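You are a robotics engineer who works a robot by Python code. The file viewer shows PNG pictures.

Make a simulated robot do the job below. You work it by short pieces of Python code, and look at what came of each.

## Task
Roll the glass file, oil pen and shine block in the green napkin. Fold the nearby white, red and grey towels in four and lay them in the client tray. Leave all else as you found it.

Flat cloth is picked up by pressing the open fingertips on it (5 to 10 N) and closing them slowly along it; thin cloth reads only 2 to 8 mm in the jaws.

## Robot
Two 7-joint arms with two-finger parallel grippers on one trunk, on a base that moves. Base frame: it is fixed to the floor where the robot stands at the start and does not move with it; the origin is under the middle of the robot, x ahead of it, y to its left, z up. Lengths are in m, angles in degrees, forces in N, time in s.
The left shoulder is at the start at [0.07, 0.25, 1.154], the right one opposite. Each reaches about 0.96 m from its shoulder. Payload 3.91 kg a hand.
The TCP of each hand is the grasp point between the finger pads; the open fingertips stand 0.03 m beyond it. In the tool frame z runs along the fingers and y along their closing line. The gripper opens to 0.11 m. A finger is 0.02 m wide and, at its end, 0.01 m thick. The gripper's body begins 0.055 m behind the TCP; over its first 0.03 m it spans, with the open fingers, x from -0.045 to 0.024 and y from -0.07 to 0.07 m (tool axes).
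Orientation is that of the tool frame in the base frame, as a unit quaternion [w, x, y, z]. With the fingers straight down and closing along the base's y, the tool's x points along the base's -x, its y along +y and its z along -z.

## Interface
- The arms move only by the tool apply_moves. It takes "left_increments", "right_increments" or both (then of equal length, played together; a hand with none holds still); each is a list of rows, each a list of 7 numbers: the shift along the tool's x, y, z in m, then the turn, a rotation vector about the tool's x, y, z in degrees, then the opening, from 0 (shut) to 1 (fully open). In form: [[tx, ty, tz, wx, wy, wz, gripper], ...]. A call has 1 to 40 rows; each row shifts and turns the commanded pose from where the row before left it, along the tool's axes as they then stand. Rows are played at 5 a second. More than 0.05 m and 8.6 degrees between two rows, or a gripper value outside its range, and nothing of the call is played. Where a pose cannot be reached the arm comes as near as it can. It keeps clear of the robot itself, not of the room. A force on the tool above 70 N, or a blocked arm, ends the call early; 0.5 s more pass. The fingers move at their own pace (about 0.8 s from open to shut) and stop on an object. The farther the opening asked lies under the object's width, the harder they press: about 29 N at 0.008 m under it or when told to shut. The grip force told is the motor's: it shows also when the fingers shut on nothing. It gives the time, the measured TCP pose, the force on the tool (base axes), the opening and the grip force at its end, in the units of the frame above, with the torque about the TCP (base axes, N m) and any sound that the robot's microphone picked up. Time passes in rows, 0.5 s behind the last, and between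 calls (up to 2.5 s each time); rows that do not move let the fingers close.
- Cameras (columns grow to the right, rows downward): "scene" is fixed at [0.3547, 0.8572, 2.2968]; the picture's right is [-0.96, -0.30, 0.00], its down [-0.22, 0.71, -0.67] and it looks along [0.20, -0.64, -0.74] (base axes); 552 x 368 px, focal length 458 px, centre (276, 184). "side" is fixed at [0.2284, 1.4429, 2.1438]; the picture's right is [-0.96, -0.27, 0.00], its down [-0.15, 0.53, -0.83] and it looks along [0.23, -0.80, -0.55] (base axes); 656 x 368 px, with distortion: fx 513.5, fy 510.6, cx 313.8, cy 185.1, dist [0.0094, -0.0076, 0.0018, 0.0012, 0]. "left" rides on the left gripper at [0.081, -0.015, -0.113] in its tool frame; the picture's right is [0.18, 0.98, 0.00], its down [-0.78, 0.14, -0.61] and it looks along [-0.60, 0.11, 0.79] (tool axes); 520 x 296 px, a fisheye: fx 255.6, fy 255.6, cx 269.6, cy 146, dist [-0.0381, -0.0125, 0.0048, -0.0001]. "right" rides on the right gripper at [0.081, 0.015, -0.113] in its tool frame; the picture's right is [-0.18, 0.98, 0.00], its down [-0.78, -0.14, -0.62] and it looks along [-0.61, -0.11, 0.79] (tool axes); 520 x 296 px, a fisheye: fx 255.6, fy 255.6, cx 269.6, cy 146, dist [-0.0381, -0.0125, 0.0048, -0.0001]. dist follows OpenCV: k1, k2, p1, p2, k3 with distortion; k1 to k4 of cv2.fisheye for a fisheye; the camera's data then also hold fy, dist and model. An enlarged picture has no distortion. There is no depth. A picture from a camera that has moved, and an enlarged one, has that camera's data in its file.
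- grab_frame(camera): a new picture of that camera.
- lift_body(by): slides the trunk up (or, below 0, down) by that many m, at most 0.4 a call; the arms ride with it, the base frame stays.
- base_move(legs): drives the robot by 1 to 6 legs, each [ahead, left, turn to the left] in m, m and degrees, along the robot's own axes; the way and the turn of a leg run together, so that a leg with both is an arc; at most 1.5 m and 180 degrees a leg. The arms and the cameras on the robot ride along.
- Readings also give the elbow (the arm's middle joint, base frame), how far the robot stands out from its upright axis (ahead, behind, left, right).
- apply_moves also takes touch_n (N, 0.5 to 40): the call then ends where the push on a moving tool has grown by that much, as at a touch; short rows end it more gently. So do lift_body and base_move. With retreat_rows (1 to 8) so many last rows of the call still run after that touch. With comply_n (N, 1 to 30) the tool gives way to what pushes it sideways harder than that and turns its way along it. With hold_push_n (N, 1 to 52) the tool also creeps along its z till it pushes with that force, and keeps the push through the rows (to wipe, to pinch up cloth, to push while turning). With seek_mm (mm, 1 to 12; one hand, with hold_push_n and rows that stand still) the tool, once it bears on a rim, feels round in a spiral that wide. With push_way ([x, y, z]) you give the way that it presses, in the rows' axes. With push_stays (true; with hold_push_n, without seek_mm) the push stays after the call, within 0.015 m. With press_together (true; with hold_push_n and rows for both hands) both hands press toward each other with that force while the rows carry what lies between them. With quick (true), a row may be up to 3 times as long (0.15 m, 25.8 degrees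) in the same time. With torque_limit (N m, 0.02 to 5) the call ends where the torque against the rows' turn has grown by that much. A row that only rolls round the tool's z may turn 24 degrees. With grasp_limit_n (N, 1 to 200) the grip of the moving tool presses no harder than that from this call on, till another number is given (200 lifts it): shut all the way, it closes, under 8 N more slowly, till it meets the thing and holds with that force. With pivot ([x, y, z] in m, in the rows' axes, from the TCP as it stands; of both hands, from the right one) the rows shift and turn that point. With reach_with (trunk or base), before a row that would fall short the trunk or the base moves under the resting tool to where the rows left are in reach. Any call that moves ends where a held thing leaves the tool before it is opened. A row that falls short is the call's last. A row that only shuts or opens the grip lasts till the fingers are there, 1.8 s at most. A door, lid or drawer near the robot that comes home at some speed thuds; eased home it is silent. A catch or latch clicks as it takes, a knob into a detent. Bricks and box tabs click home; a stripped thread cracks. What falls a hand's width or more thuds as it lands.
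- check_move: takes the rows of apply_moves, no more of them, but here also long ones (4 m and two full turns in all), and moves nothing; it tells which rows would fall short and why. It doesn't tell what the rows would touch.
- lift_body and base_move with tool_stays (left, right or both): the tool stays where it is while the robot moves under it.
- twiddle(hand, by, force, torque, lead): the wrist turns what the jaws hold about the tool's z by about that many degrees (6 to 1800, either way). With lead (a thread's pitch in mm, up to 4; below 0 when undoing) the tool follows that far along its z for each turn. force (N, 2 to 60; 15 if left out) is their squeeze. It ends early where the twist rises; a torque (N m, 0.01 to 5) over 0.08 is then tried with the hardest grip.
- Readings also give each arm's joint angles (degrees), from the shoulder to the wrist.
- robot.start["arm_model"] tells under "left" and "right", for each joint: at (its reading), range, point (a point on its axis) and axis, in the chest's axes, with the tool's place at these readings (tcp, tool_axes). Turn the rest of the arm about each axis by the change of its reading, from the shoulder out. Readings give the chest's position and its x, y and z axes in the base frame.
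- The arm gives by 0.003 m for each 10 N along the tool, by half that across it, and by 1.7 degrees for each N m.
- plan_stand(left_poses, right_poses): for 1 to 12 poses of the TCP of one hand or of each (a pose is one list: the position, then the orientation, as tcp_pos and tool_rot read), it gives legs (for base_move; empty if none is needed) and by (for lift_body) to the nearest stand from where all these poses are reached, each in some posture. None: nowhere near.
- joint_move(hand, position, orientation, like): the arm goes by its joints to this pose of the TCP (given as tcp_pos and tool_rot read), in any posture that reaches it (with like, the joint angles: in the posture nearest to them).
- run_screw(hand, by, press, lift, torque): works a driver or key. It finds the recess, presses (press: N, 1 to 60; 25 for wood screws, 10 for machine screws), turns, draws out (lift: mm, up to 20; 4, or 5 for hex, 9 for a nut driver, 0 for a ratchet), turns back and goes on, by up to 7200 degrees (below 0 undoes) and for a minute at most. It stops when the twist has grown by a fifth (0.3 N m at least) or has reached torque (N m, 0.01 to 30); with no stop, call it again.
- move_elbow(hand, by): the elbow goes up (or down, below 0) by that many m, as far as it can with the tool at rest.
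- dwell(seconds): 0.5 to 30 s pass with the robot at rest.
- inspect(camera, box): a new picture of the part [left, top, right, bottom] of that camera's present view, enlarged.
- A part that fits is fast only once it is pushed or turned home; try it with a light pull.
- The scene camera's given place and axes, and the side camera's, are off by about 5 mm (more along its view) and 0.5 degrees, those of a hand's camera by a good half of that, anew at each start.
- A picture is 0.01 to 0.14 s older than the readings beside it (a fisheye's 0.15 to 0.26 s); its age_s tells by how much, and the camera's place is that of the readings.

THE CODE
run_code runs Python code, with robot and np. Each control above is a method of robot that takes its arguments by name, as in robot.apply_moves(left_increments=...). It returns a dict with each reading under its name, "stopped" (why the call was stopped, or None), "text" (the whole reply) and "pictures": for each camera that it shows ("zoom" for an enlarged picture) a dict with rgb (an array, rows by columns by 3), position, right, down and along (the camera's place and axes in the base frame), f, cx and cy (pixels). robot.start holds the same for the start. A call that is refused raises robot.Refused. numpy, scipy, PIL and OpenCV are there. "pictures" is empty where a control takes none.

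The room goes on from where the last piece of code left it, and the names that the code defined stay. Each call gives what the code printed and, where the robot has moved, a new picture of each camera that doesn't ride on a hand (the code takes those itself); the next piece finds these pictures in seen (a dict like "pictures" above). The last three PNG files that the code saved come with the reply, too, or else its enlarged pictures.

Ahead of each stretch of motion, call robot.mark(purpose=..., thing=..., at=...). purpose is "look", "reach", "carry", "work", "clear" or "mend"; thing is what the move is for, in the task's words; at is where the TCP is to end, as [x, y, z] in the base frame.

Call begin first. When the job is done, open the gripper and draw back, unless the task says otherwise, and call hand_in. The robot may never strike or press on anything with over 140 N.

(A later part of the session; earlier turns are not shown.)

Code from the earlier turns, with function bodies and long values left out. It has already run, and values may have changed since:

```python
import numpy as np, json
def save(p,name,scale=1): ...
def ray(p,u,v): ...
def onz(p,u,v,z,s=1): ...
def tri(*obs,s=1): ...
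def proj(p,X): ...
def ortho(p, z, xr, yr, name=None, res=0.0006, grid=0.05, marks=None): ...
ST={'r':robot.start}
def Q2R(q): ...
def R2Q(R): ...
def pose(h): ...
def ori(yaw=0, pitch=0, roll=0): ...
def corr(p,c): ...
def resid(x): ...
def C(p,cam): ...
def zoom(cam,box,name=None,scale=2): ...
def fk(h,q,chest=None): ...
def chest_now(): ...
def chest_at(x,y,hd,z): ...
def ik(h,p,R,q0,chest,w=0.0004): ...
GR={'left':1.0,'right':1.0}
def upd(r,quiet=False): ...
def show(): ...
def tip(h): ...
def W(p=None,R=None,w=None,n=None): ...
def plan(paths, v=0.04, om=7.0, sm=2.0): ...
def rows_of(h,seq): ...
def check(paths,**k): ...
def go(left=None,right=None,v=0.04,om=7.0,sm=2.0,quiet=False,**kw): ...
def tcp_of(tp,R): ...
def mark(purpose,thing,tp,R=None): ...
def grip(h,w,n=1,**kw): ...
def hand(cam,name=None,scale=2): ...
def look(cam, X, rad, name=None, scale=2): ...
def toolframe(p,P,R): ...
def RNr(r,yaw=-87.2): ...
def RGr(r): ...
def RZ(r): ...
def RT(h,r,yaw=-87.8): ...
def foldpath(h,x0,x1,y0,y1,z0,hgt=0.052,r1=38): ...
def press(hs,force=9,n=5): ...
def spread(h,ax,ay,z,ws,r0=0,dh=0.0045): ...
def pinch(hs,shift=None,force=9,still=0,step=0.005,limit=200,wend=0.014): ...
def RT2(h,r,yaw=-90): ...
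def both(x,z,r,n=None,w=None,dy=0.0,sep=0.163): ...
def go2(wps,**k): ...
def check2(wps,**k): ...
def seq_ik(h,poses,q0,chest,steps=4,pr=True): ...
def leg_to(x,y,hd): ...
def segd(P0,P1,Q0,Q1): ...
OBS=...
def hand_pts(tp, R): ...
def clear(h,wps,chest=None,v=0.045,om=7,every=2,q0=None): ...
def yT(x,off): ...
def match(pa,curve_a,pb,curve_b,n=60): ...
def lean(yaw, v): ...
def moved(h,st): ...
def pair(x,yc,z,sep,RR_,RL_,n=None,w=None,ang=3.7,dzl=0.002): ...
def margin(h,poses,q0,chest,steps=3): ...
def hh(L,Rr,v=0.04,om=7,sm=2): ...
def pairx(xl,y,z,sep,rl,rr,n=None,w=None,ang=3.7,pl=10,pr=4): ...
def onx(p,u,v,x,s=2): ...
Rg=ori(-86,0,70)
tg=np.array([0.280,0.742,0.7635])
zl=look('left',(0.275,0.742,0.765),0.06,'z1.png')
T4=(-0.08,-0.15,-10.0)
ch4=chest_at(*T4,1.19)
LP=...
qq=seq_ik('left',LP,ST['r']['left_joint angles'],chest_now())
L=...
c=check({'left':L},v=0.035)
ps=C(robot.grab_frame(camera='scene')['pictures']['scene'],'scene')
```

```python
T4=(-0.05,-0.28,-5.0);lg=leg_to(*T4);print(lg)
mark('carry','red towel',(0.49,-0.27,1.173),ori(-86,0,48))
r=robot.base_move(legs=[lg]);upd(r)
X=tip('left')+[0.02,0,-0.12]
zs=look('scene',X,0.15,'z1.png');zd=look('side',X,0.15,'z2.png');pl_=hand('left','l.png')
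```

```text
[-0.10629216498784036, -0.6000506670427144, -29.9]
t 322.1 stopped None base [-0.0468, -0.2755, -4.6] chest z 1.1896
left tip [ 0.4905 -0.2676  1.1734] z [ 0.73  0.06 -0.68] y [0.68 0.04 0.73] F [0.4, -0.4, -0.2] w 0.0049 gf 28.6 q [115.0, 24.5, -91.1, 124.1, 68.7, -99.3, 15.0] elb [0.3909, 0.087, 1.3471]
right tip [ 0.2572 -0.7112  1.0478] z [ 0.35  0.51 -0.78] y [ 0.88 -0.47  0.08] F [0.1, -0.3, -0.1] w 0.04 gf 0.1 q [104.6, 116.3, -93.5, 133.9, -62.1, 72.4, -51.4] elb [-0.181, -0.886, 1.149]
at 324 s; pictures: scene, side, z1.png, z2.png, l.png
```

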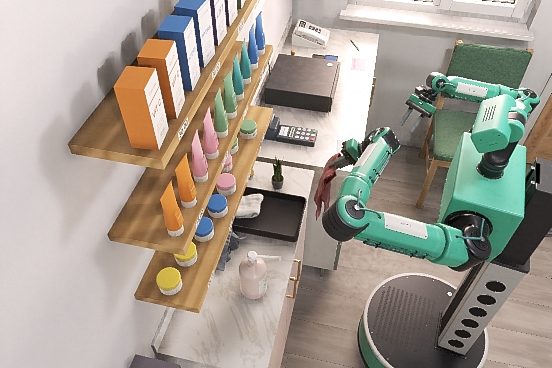

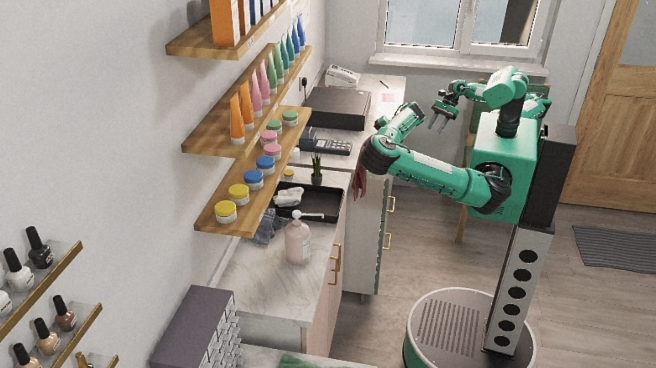

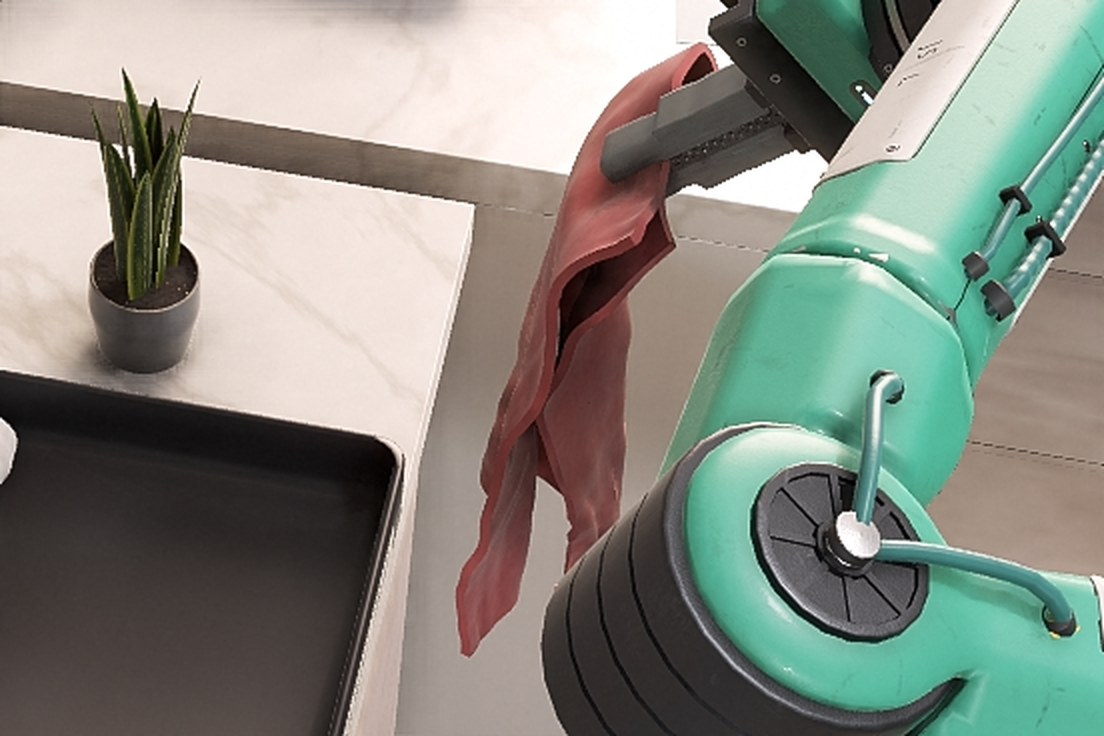

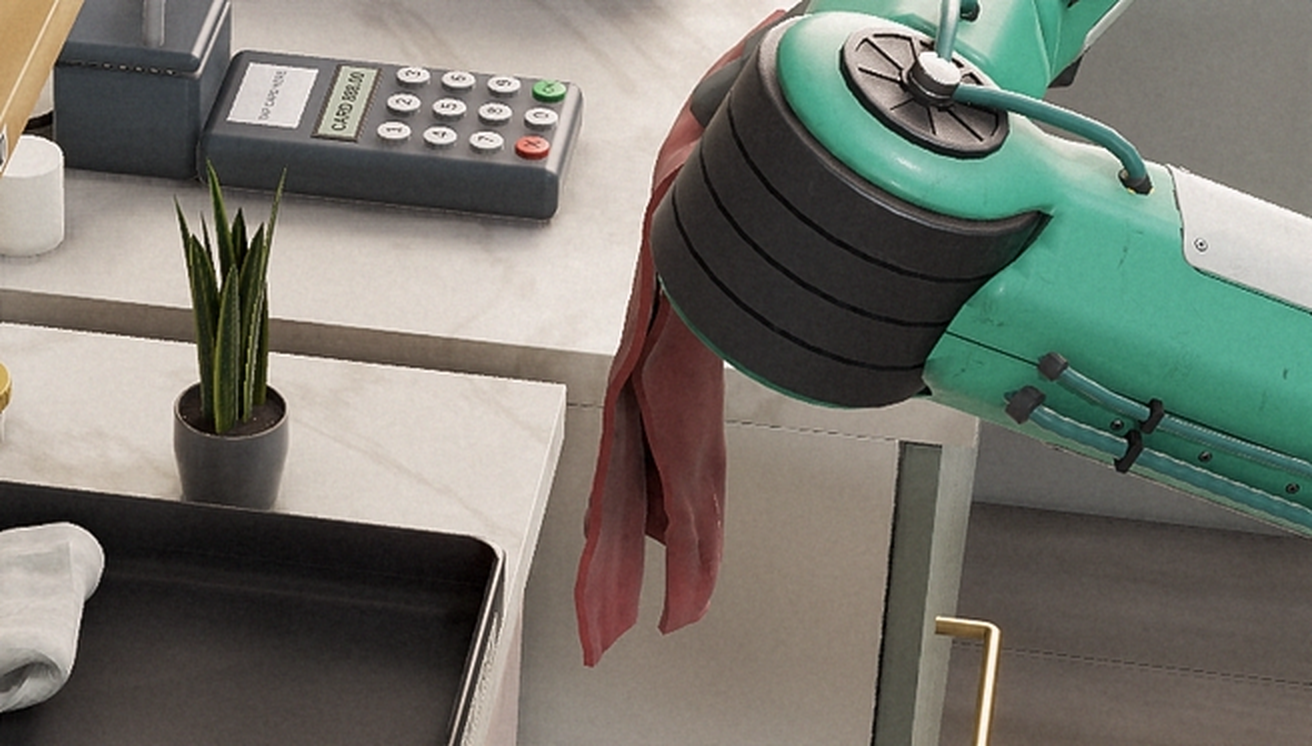

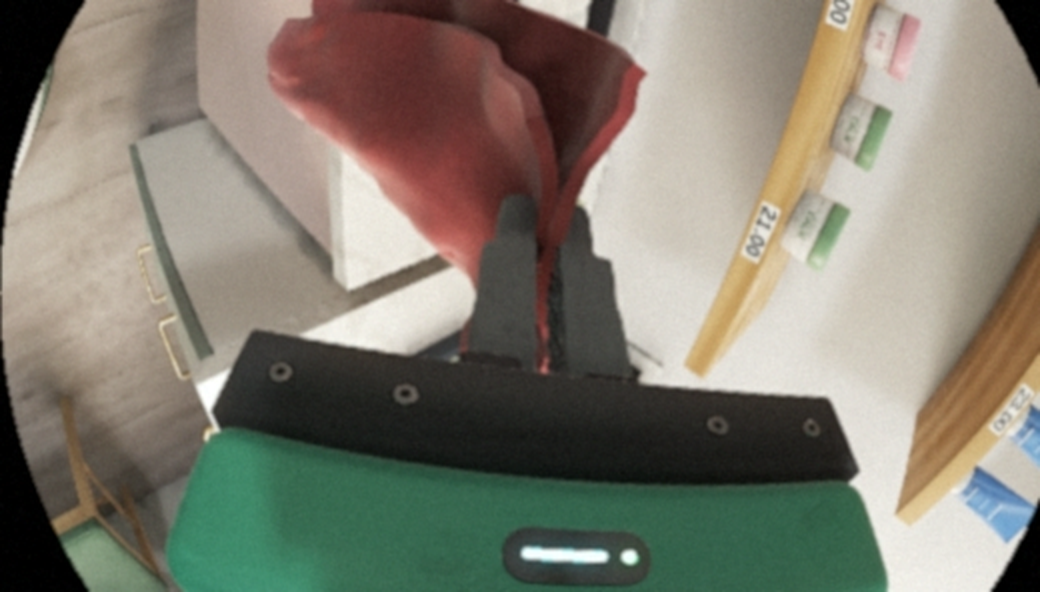

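```python
t=tip('left')
print('c1',tri((zs,467,657),(zd,590,665),s=2))
print('top corners',tri((zs,640,235),(pl_,642,72),s=2),tri((zs,673,247),(pl_,497,45),s=2))
print('fold bottom',tri((zs,552,490),(zd,660,545),s=2))
# offset of the fixed cameras against the left arm at this stand
p,R=pose('left')
for sy in (1,-1): X=t+R.apply([0.009,sy*0.008,0]);print(X,proj(zs,X)[0]*2)
zl=zoom('left',[100,0,330,40],'z1.png')
print('tray',onz(zs,400,452,0.919,2),onz(zd,503,553,0.919,2),'counter corner',onz(zs,473,205,0.882,2),onz(pl_,347,288,0.882,2))
```

```text
c1 (array([ 0.5198, -0.1814,  0.9674]), [0.0026, 0.0026])
top corners (array([ 0.4786, -0.2094,  1.2004]), [0.0007, 0.0007]) (array([ 0.4622, -0.2168,  1.179 ]), [0.0101, 0.0101])
fold bottom (array([ 0.5097, -0.2862,  0.9588]), [0.0006, 0.0006])
[ 0.4952 -0.2582  1.1793] [618.4049 177.6033]
[ 0.4844 -0.2589  1.1675] [643.6295 203.8062]
tray [ 0.5843 -0.3218  0.919 ] [ 0.5826 -0.3198  0.919 ] counter corner [ 0.5961 -0.5163  0.882 ] [ 0.5902 -0.5139  0.882 ]
at 326 s; pictures: z1.png
```

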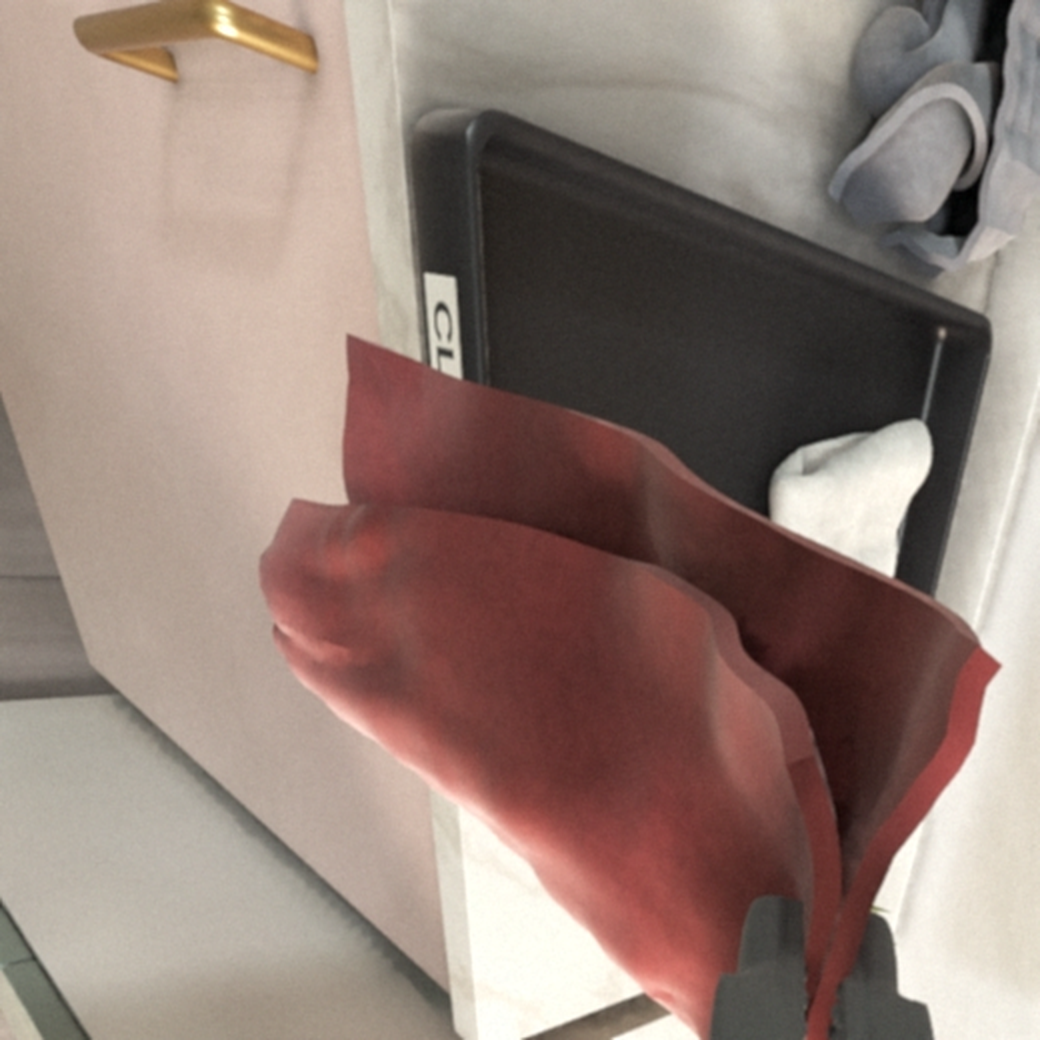

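```python
print('c1',tri((zl,347,335),(zs,467,657),(zd,590,665),s=2))
print('c2',tri((zl,293,500),(zd,663,633),s=2))
print('tray FL',onz(zl,474,135,0.919,2),onz(zl,500,112,0.919,2),'far L',onz(zl,990,322,0.919,2),'front',onz(zl,484,380,0.919,2))
print(tri((zl,478,118),(ps if False else zs,0,0),s=2) if False else '')
print('white',onz(zl,775,500,0.91,2))
```

```text
c1 (array([ 0.5176, -0.1915,  0.9552]), [0.0089, 0.0064, 0.0047])
c2 (array([ 0.4942, -0.2334,  0.9507]), [0.003, 0.003])
tray FL [ 0.5669 -0.1313  0.919 ] [ 0.5756 -0.1233  0.919 ] far L [ 0.8658 -0.1031  0.919 ] front [ 0.5705 -0.1911  0.919 ]

white [ 0.7345 -0.2055  0.91  ]
at 326 s; pictures: none, as the robot has not moved
```

```python
L=[W((0.53,-0.257,1.122),ori(-86,0,42)),W((0.60,-0.255,1.09),ori(-86,0,37)),W((0.68,-0.25,1.04),ori(-86,0,36)),W((0.742,-0.246,0.998),ori(-86,0,38))]
clear('left',L,every=1,v=0.028);c=check({'left':L},v=0.028)
if 'every row' in c['text']:
    mark('work','red towel',L[-1]['p'],L[-1]['R'])
    r=go(left=L,v=0.028)
    X=(0.66,-0.24,0.92)
    zs=look('scene',X,0.10,'z1.png');zd=look('side',X,0.10,'z2.png');pl_=hand('left','l.png')
```

```text
end q [  95.   22. -101.   82.   59.  -70.  -12.] joint margin 17.0
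   nozzle (np.float64(0.119), 'fore', 13, array([0.428, 0.065, 1.223]))
   lotion (np.float64(0.205), 'fore', 13, array([0.428, 0.065, 1.223]))
   shelf (np.float64(0.053), 'hand', 13, array([0.428, 0.065, 1.223]))
   plant (np.float64(0.068), 'hand', 13, array([0.428, 0.065, 1.223]))
   roll (np.float64(0.526), 'upper', 13, array([0.428, 0.065, 1.223]))
   counter (np.float64(0.165), 'hand', 13, array([0.428, 0.065, 1.223]))
   chest (np.float64(0.469), 'upper', 12, array([0.427, 0.068, 1.224]))
14 rows: every row is in reach
t 328.8 stopped None base [-0.0468, -0.2755, -4.6] chest z 1.1874
left tip [ 0.7424 -0.2447  0.9973] z [ 0.61  0.05 -0.79] y [0.79 0.05 0.61] F [0.3, -0.2, -0.2] w 0.0049 gf 29.6 q [95.6, 22.3, -100.7, 83.1, 58.9, -70.7, -12.5] elb [0.428, 0.0699, 1.221]
right tip [ 0.2572 -0.7103  1.0482] z [ 0.35  0.51 -0.78] y [ 0.88 -0.47  0.09] F [0.1, -0.1, 0.2] w 0.04 gf 0.0 q [104.7, 116.4, -93.2, 134.0, -61.9, 72.7, -51.3] elb [-0.1809, -0.8859, 1.146]
  > left joints allow a turn about the tool's z of: [170.0, -240.0]
at 329 s; pictures: scene, side, z1.png, z2.png, l.png
```

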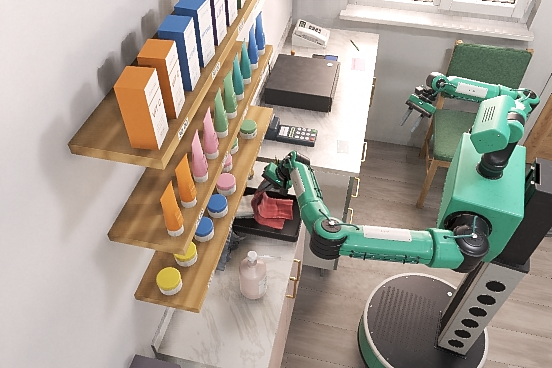

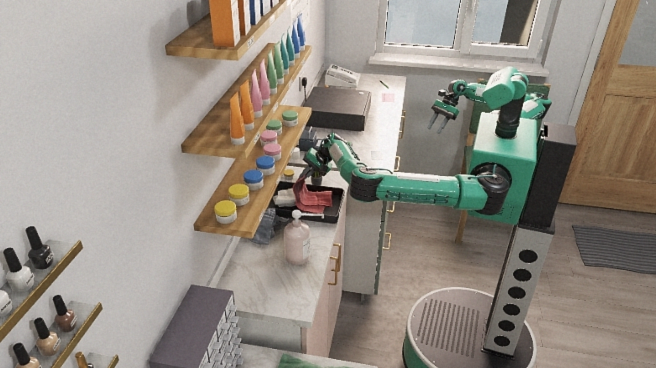

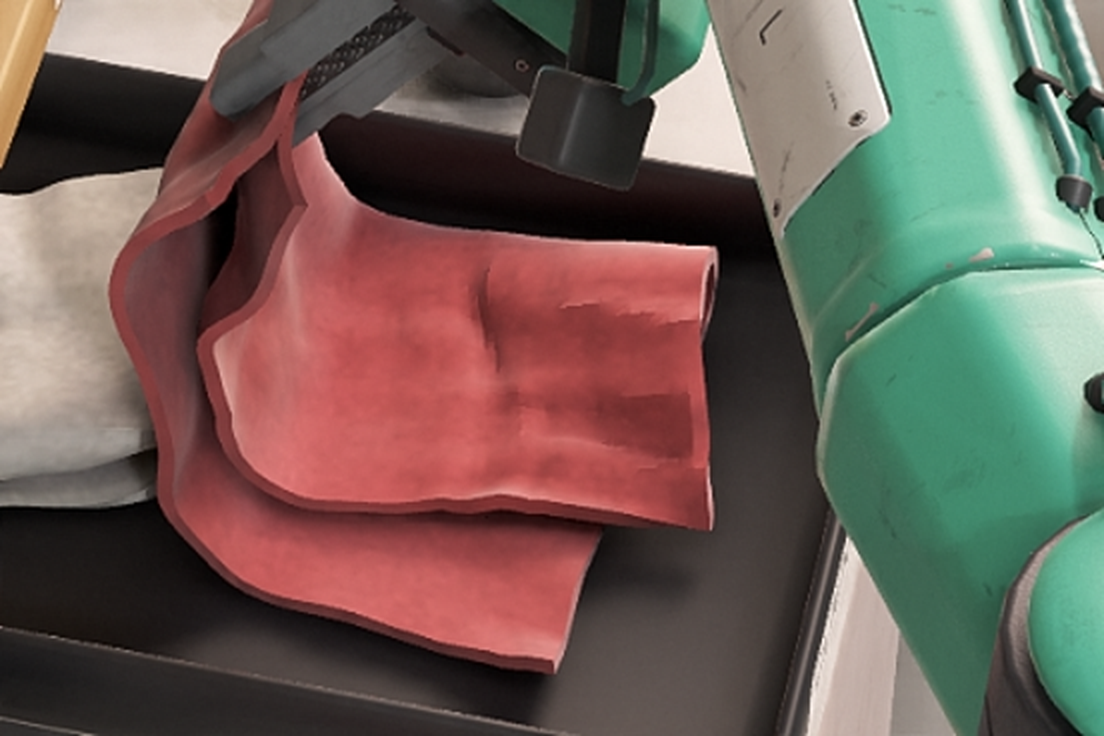

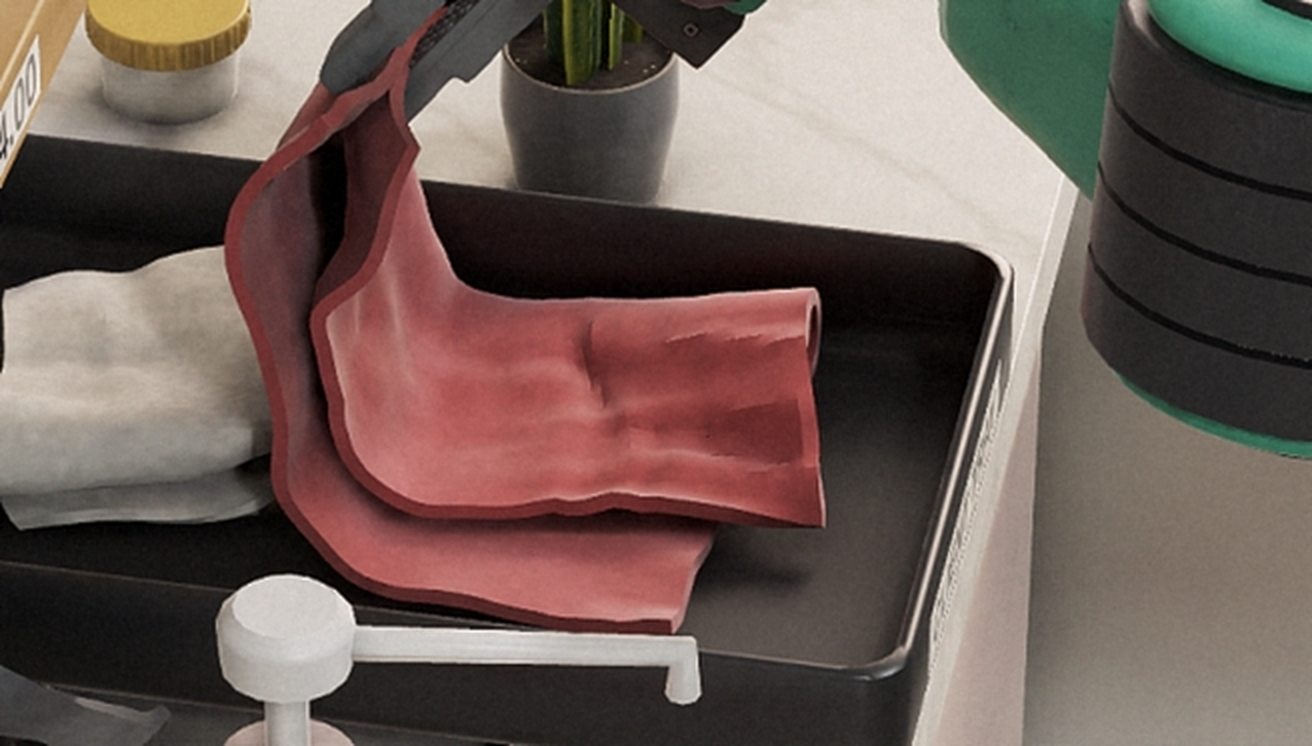

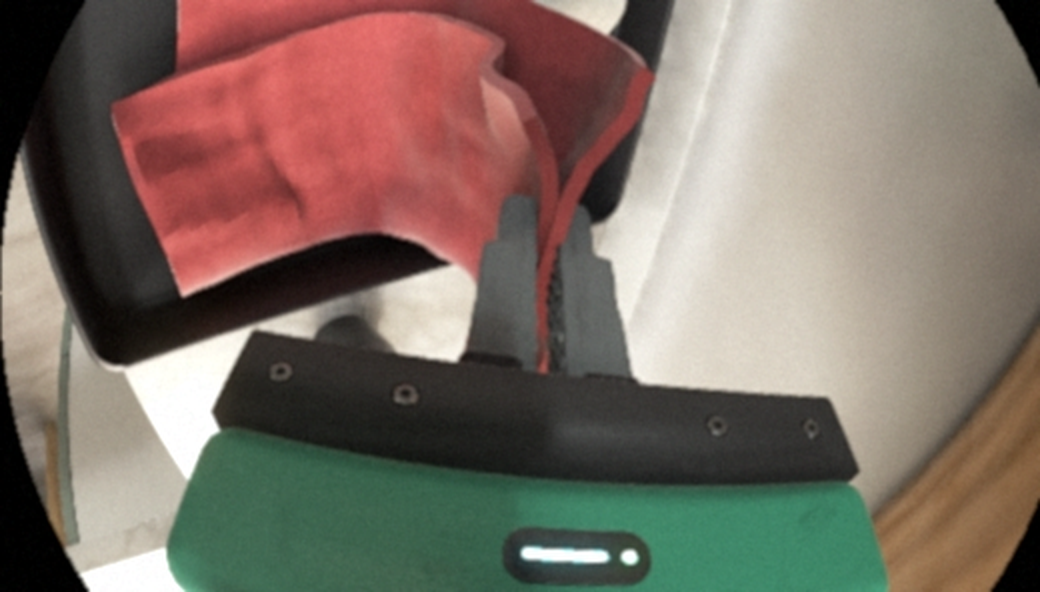

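```python
zl=look('left',(0.625,-0.22,0.895),0.07,'z1.png')
print('Y corner',tri((zs,712,528),(zd,824,526),(pl_,112,105),s=2),tri((zs,712,528),(pl_,112,105),s=2))
print('fold end',tri((zs,712,248),(zd,815,290),(pl_,183,296),s=2))
print('X corner',onz(zs,555,662,0.889,2),onz(zd,678,622,0.889,2))
print('X end',onz(zs,600,530,0.889,2),onz(pl_,175,72,0.889,2))
for u,v in ((300,500),(500,497)): print('Y edge',onz(zs,u,v,0.897,2))
for u,v in ((240,590),(400,630)): print('X edge',onz(zs,u,v,0.889,2))
```

```text
Y corner (array([ 0.6092, -0.2209,  0.8956]), [0.0015, 0.0016, 0.003]) (array([ 0.6086, -0.2206,  0.8973]), [0.0022, 0.0022])
fold end (array([ 0.6317, -0.2995,  0.9177]), [0.0017, 0.002, 0.0036])
X corner [ 0.6398 -0.1692  0.889 ] [ 0.6396 -0.1753  0.889 ]
X end [ 0.6408 -0.2157  0.889 ] [ 0.6345 -0.2156  0.889 ]
Y edge [ 0.7199 -0.1956  0.897 ]
Y edge [ 0.6683 -0.2126  0.897 ]
X edge [ 0.7279 -0.1674  0.889 ]
X edge [ 0.6826 -0.1672  0.889 ]
at 329 s; pictures: z1.png
```

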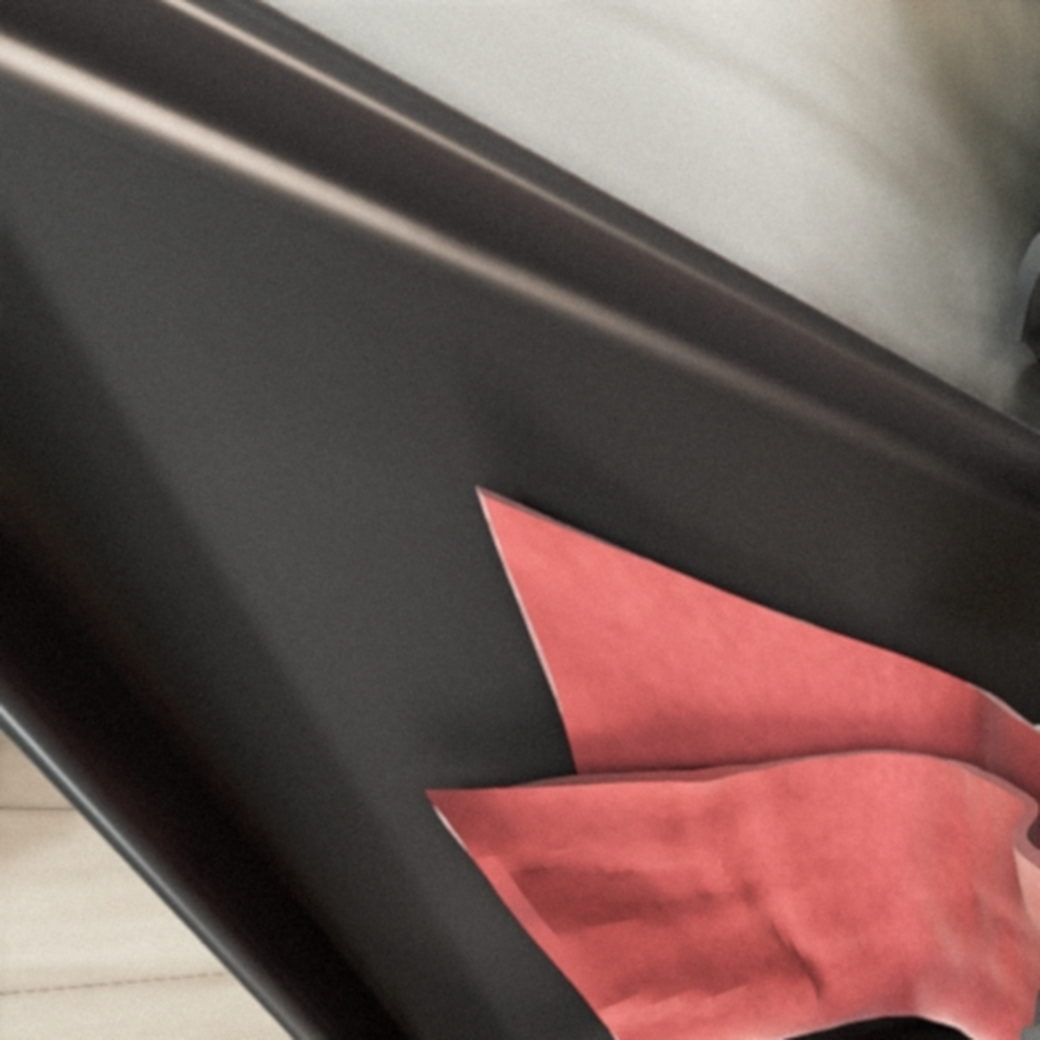

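```python
Rf=ori(-86,0,30)
L=[W((0.712,-0.243,0.982),ori(-86,0,36),n=1.5),W((0.668,-0.238,0.958),ori(-86,0,33),n=2),W((0.638,-0.233,0.925),Rf,n=2),W((0.631,-0.232,0.903),n=2)]
OBS['rim']=((0.567,-0.13,0.915),(0.581,-0.325,0.915),0.004)
clear('left',L,every=1)
mark('work','red towel',L[-1]['p'],Rf)
r=go(left=L,sm=1.5)
X=(0.66,-0.23,0.90)
zs=look('scene',X,0.08,'z1.png');zd=look('side',X,0.08,'z2.png');zl=look('left',(0.63,-0.21,0.895),0.06,'z3.png')
```

```text
end q [  90.   28. -104.  100.   57.  -73.   -1.] joint margin 41.0
   nozzle (np.float64(0.095), 'fore', 8, array([0.418, 0.104, 1.186]))
   lotion (np.float64(0.184), 'fore', 8, array([0.418, 0.104, 1.186]))
   shelf (np.float64(0.058), 'hand', 0, array([0.428, 0.068, 1.22 ]))
   plant (np.float64(0.069), 'hand', 0, array([0.428, 0.068, 1.22 ]))
   roll (np.float64(0.471), 'upper', 8, array([0.418, 0.104, 1.186]))
   counter (np.float64(0.042), 'hand', 9, array([0.418, 0.104, 1.184]))
   chest (np.float64(0.433), 'upper', 9, array([0.418, 0.104, 1.184]))
   rim (np.float64(0.022), 'hand', 9, array([0.418, 0.104, 1.184]))
t 331.2 stopped None base [-0.0468, -0.2755, -4.6] chest z 1.189
left tip [ 0.6312 -0.2326  0.9041] z [ 0.5   0.03 -0.86] y [0.86 0.06 0.5 ] F [1.1, -0.6, 2.0] w 0.0049 gf 29.0 q [90.0, 28.1, -103.9, 100.1, 56.2, -73.1, -0.6] elb [0.4172, 0.1079, 1.184]
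right tip [ 0.2571 -0.7103  1.0482] z [ 0.35  0.51 -0.78] y [ 0.88 -0.47  0.08] F [0.1, -0.1, 0.1] w 0.04 gf 0.2 q [104.6, 116.4, -93.4, 133.9, -62.1, 72.5, -51.4] elb [-0.181, -0.8861, 1.148]
  > left joints allow a turn about the tool's z of: [190.0, -240.0]
at 331 s; pictures: scene, side, z1.png, z2.png, z3.png
```

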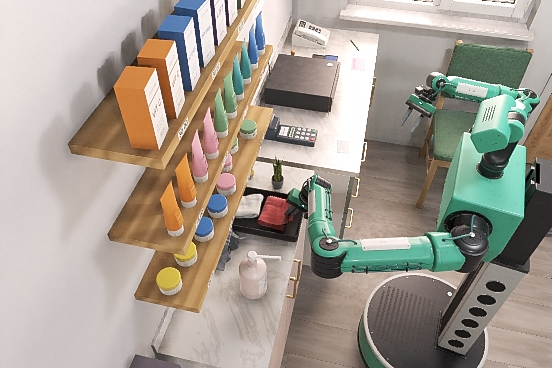

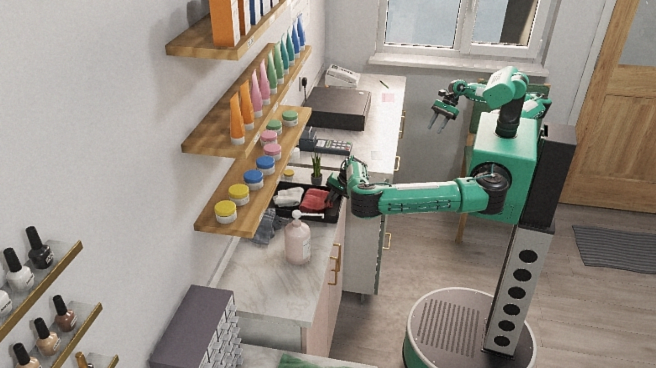

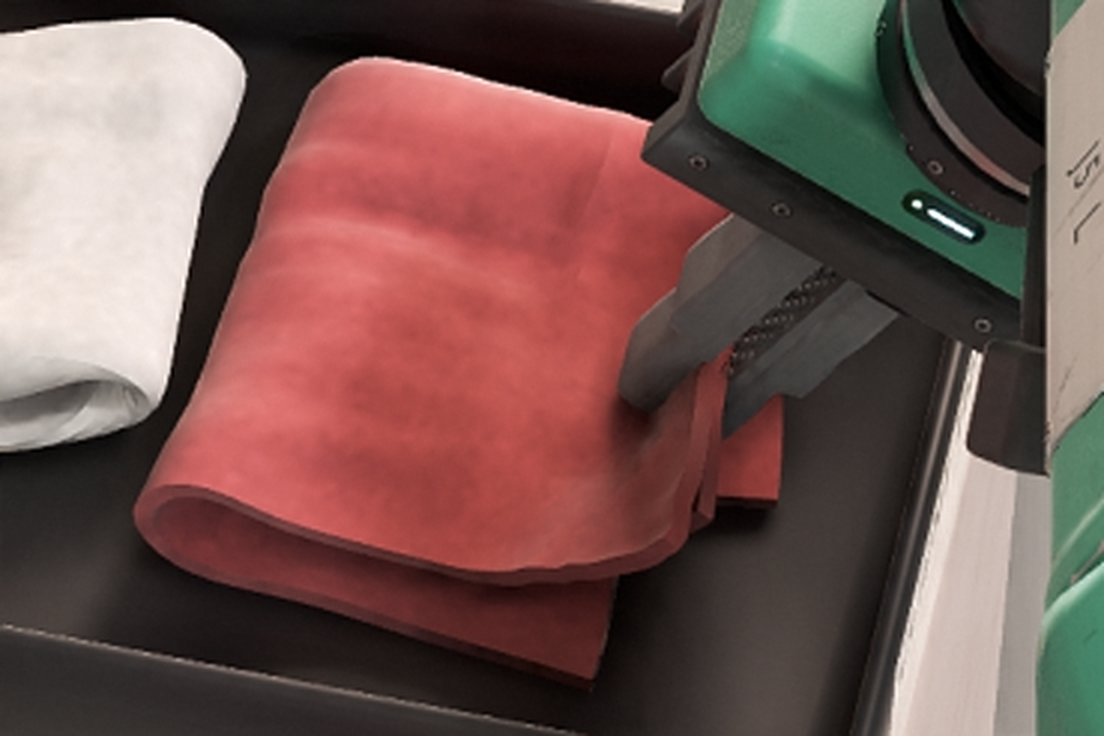

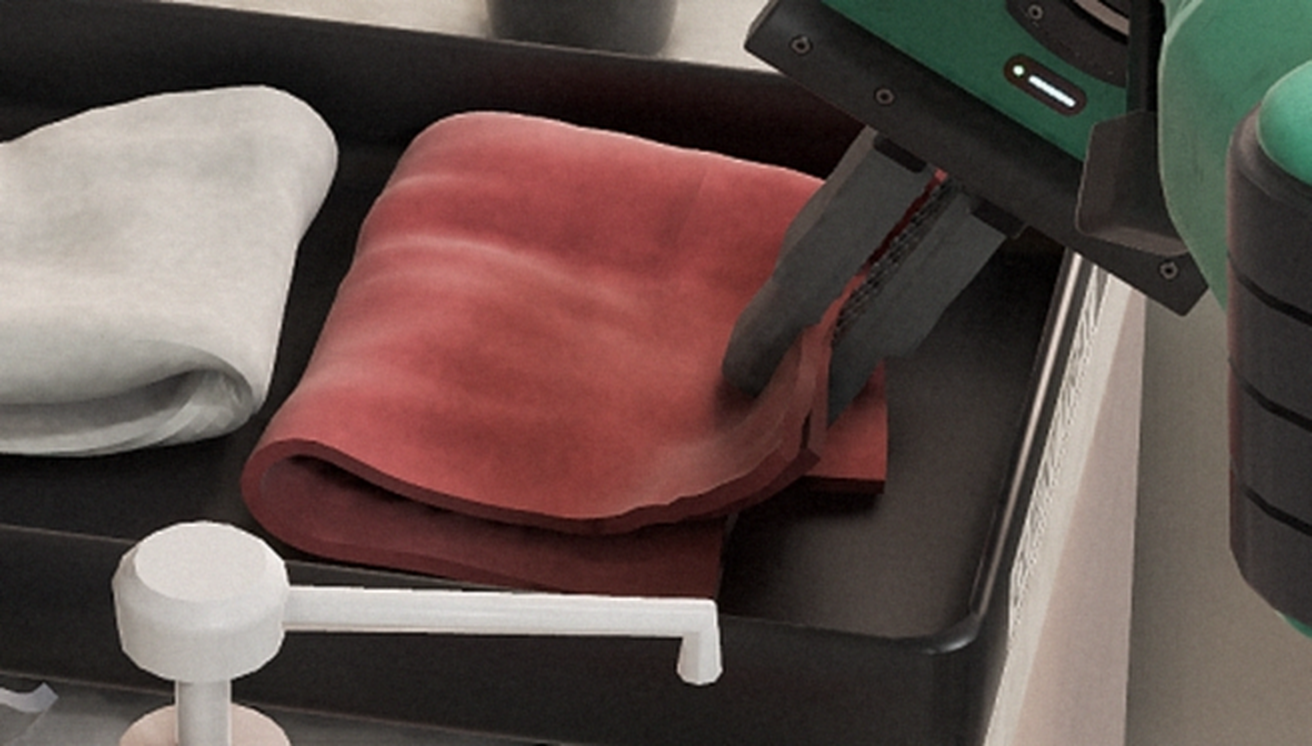

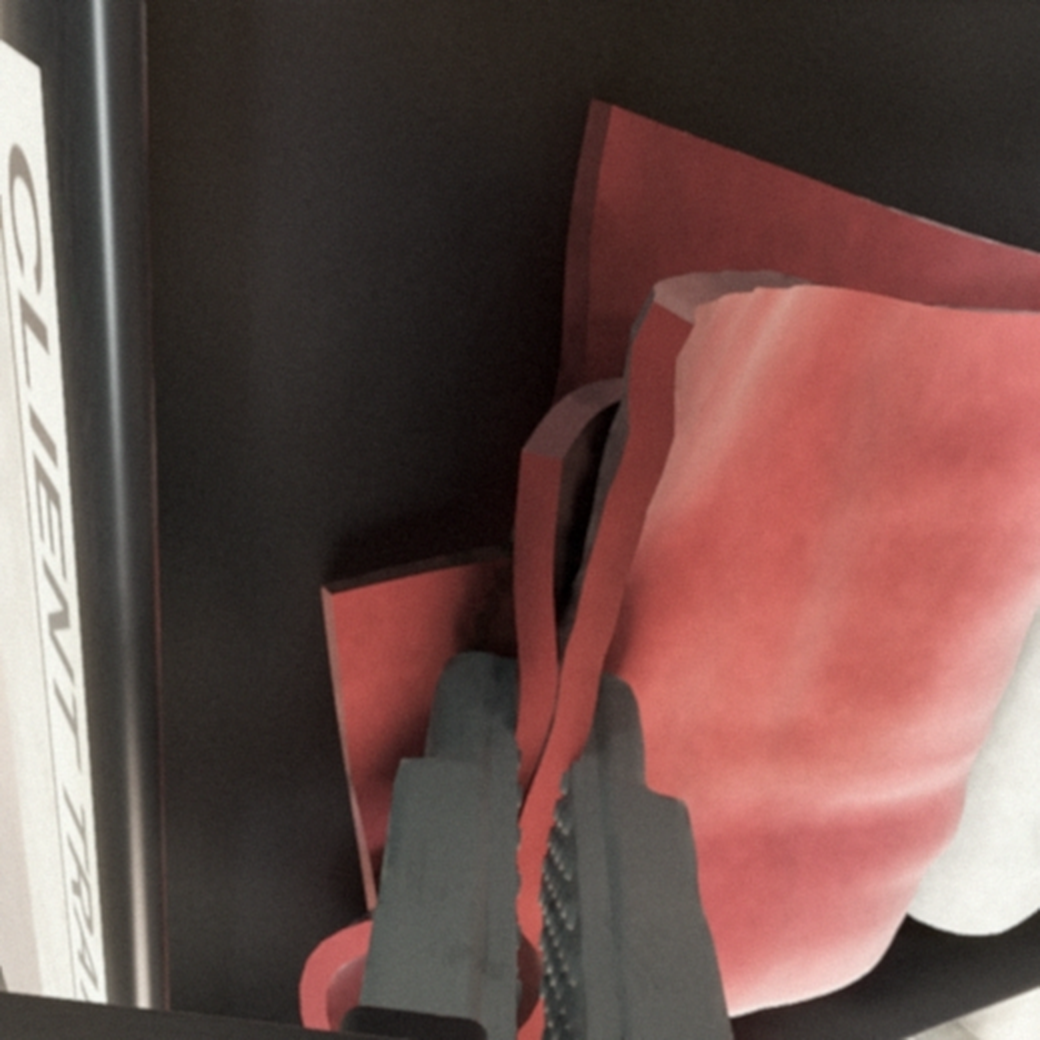

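```python
w=0.045;ct=np.array([0.6145,-0.233,0.899]);tgt=ct+Rf.apply([0,w/2+0.01,0]);print(tgt)
L=[W((0.640,-0.231,0.912),n=1.2),W((0.654,-0.229,0.911),n=1.5),W((0.656,-0.229,0.914),None,0.02,2.5),W(tgt+[0,0,0.004],None,w,2.5),W(tgt,n=1)]
mark('work','red towel',tgt,Rf)
r=go(left=L,sm=1.0)
X=(0.66,-0.23,0.90)
zs=look('scene',X,0.08,'z1.png');zd=look('side',X,0.08,'z2.png');zl=look('left',(0.63,-0.21,0.895),0.06,'z3.png')
```

```text
[ 0.6426 -0.231   0.9153]
t 333.6 stopped None base [-0.0468, -0.2755, -4.6] chest z 1.189
left tip [ 0.6425 -0.2314  0.9143] z [ 0.5   0.03 -0.87] y [0.86 0.06 0.5 ] F [0.5, -0.3, 0.0] w 0.0449 gf 0.0 q [90.5, 27.9, -102.9, 98.3, 57.6, -73.6, -2.9] elb [0.4183, 0.1068, 1.188]
right tip [ 0.2573 -0.7102  1.0482] z [ 0.35  0.51 -0.78] y [ 0.88 -0.47  0.09] F [0.1, 0.0, 0.0] w 0.04 gf 0.1 q [104.6, 116.4, -93.4, 133.9, -62.1, 72.5, -51.4] elb [-0.181, -0.8861, 1.148]
  > left joints allow a turn about the tool's z of: [180.0, -240.0]
at 334 s; pictures: scene, side, z1.png, z2.png, z3.png
```

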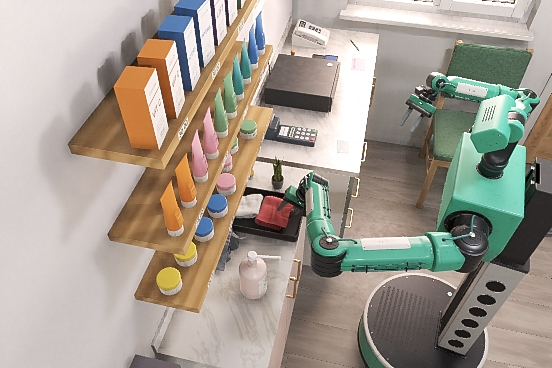

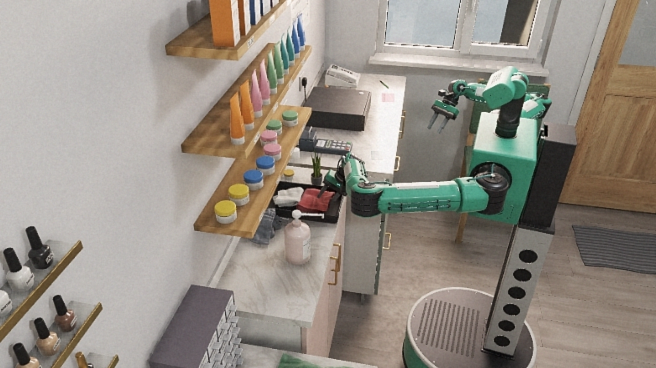

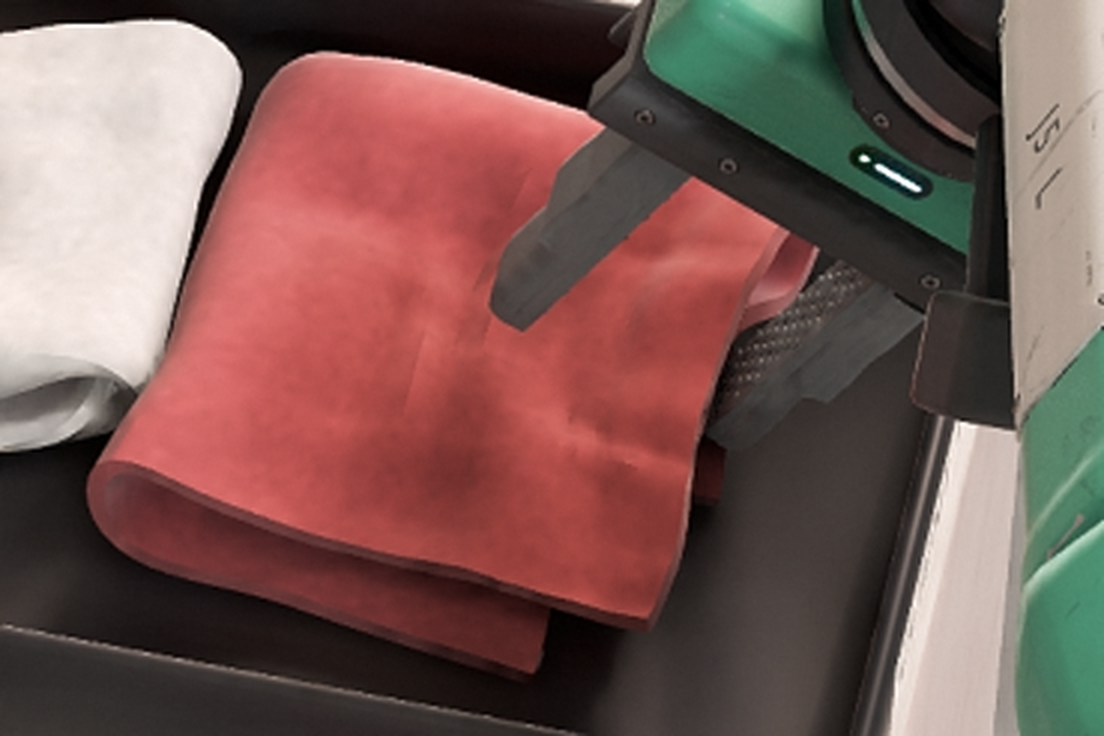

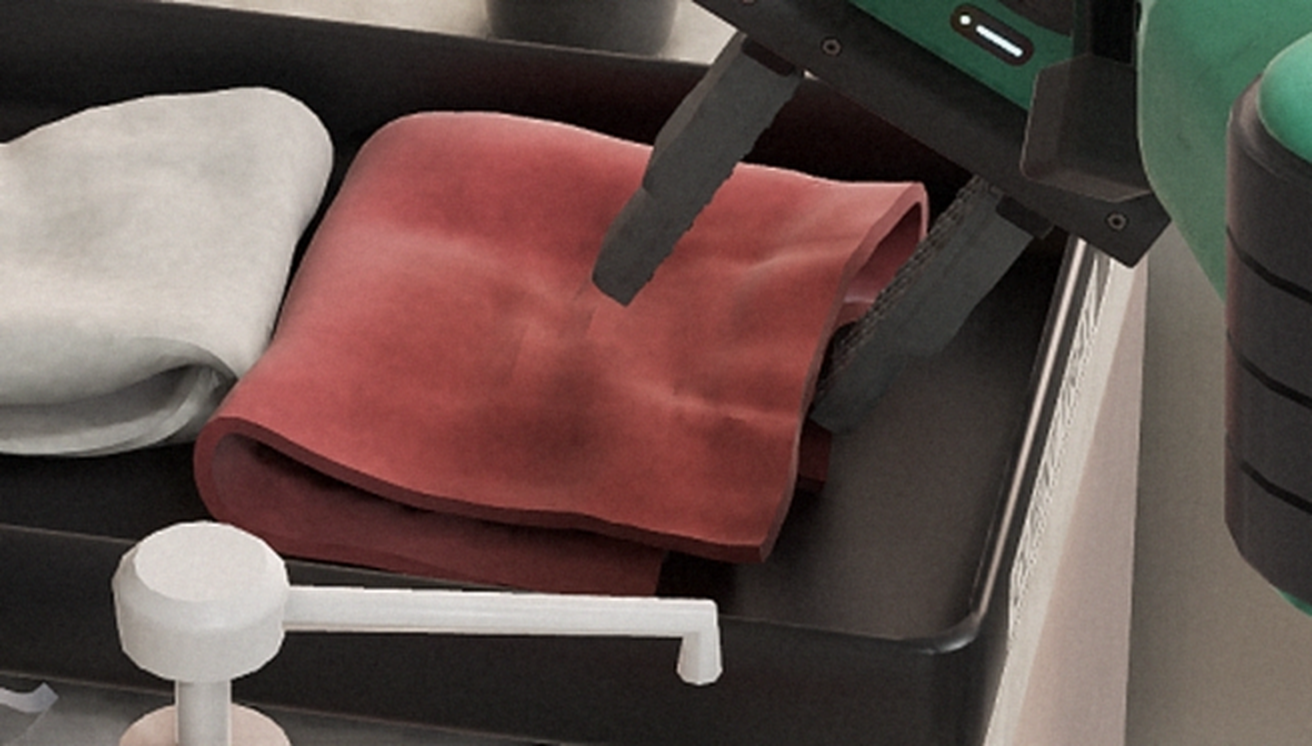

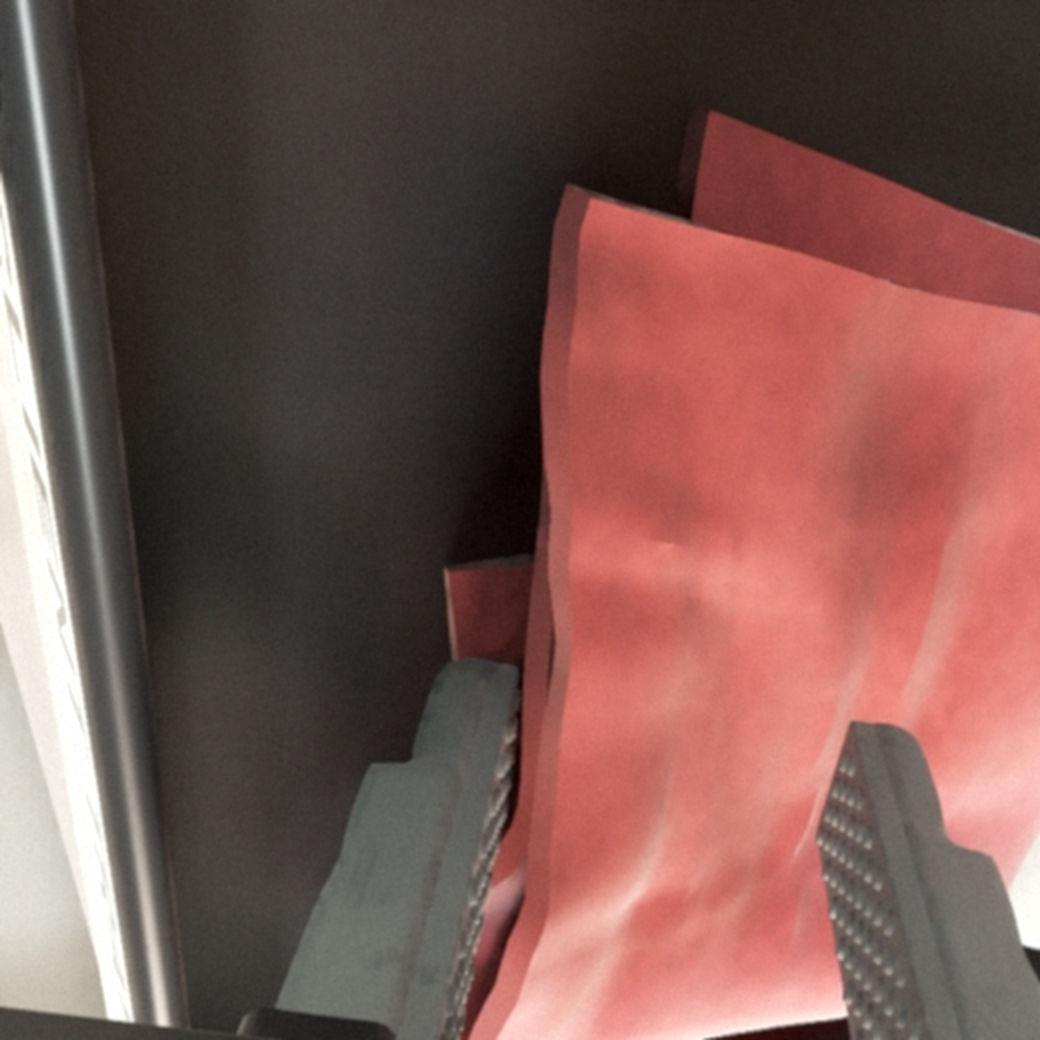

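```python
print('Yb',tri((zl,447,568),(zd,827,485),s=2),'Xt',tri((zl,590,197),(zd,762,545),s=2),'Xb',tri((zl,710,112),(zs,535,672),s=2))
t=tip('left')
r=go(left=[W(t+[0.0085,0,-0.0035],n=1.5)],sm=0.5,quiet=True)
def rub(h,d,force=3,n=6,still=3):
    p,R=pose(h);dd=[float(x) for x in R.inv().apply(np.array(d,float))/n];pw=[float(x) for x in R.inv().apply([0,0,-1])]
    rows=[[0,0,0,0,0,0,GR[h]]]*still+([dd+[0,0,0,GR[h]]]*n if np.linalg.norm(d)>0 else [])
    r=robot.apply_moves(hold_push_n=force,push_way=pw,**{h+'_increments':rows});return upd(r)
r=rub('left',[0,0,0],3,still=4)
zl=look('left',(0.63,-0.21,0.895),0.06,'z3.png');zd=look('side',(0.63,-0.22,0.90),0.05,'z2.png')
```

```text
Yb (array([ 0.62  , -0.2194,  0.8859]), [0.0014, 0.0014]) Xt (array([ 0.622 , -0.1696,  0.905 ]), [0.0014, 0.0014]) Xb (array([ 0.6449, -0.1602,  0.8876]), [0.0012, 0.0012])
t 335.4 stopped None base [-0.0468, -0.2755, -4.6] chest z 1.1891
left tip [ 0.6506 -0.2313  0.9085] z [ 0.5   0.03 -0.87] y [0.86 0.06 0.5 ] F [0.4, -0.8, 3.3] w 0.0445 gf 0.0 q [89.8, 27.5, -102.9, 96.5, 57.4, -72.6, -3.9] elb [0.4189, 0.1038, 1.184]
right tip [ 0.257  -0.7103  1.0482] z [ 0.35  0.51 -0.78] y [ 0.88 -0.47  0.09] F [0.1, -0.1, 0.0] w 0.04 gf 0.2 q [104.6, 116.4, -93.4, 133.9, -62.1, 72.5, -51.4] elb [-0.181, -0.8861, 1.148]
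  > left joints allow a turn about the tool's z of: [180.0, -240.0]
at 335 s; pictures: scene, side, z3.png, z2.png
```

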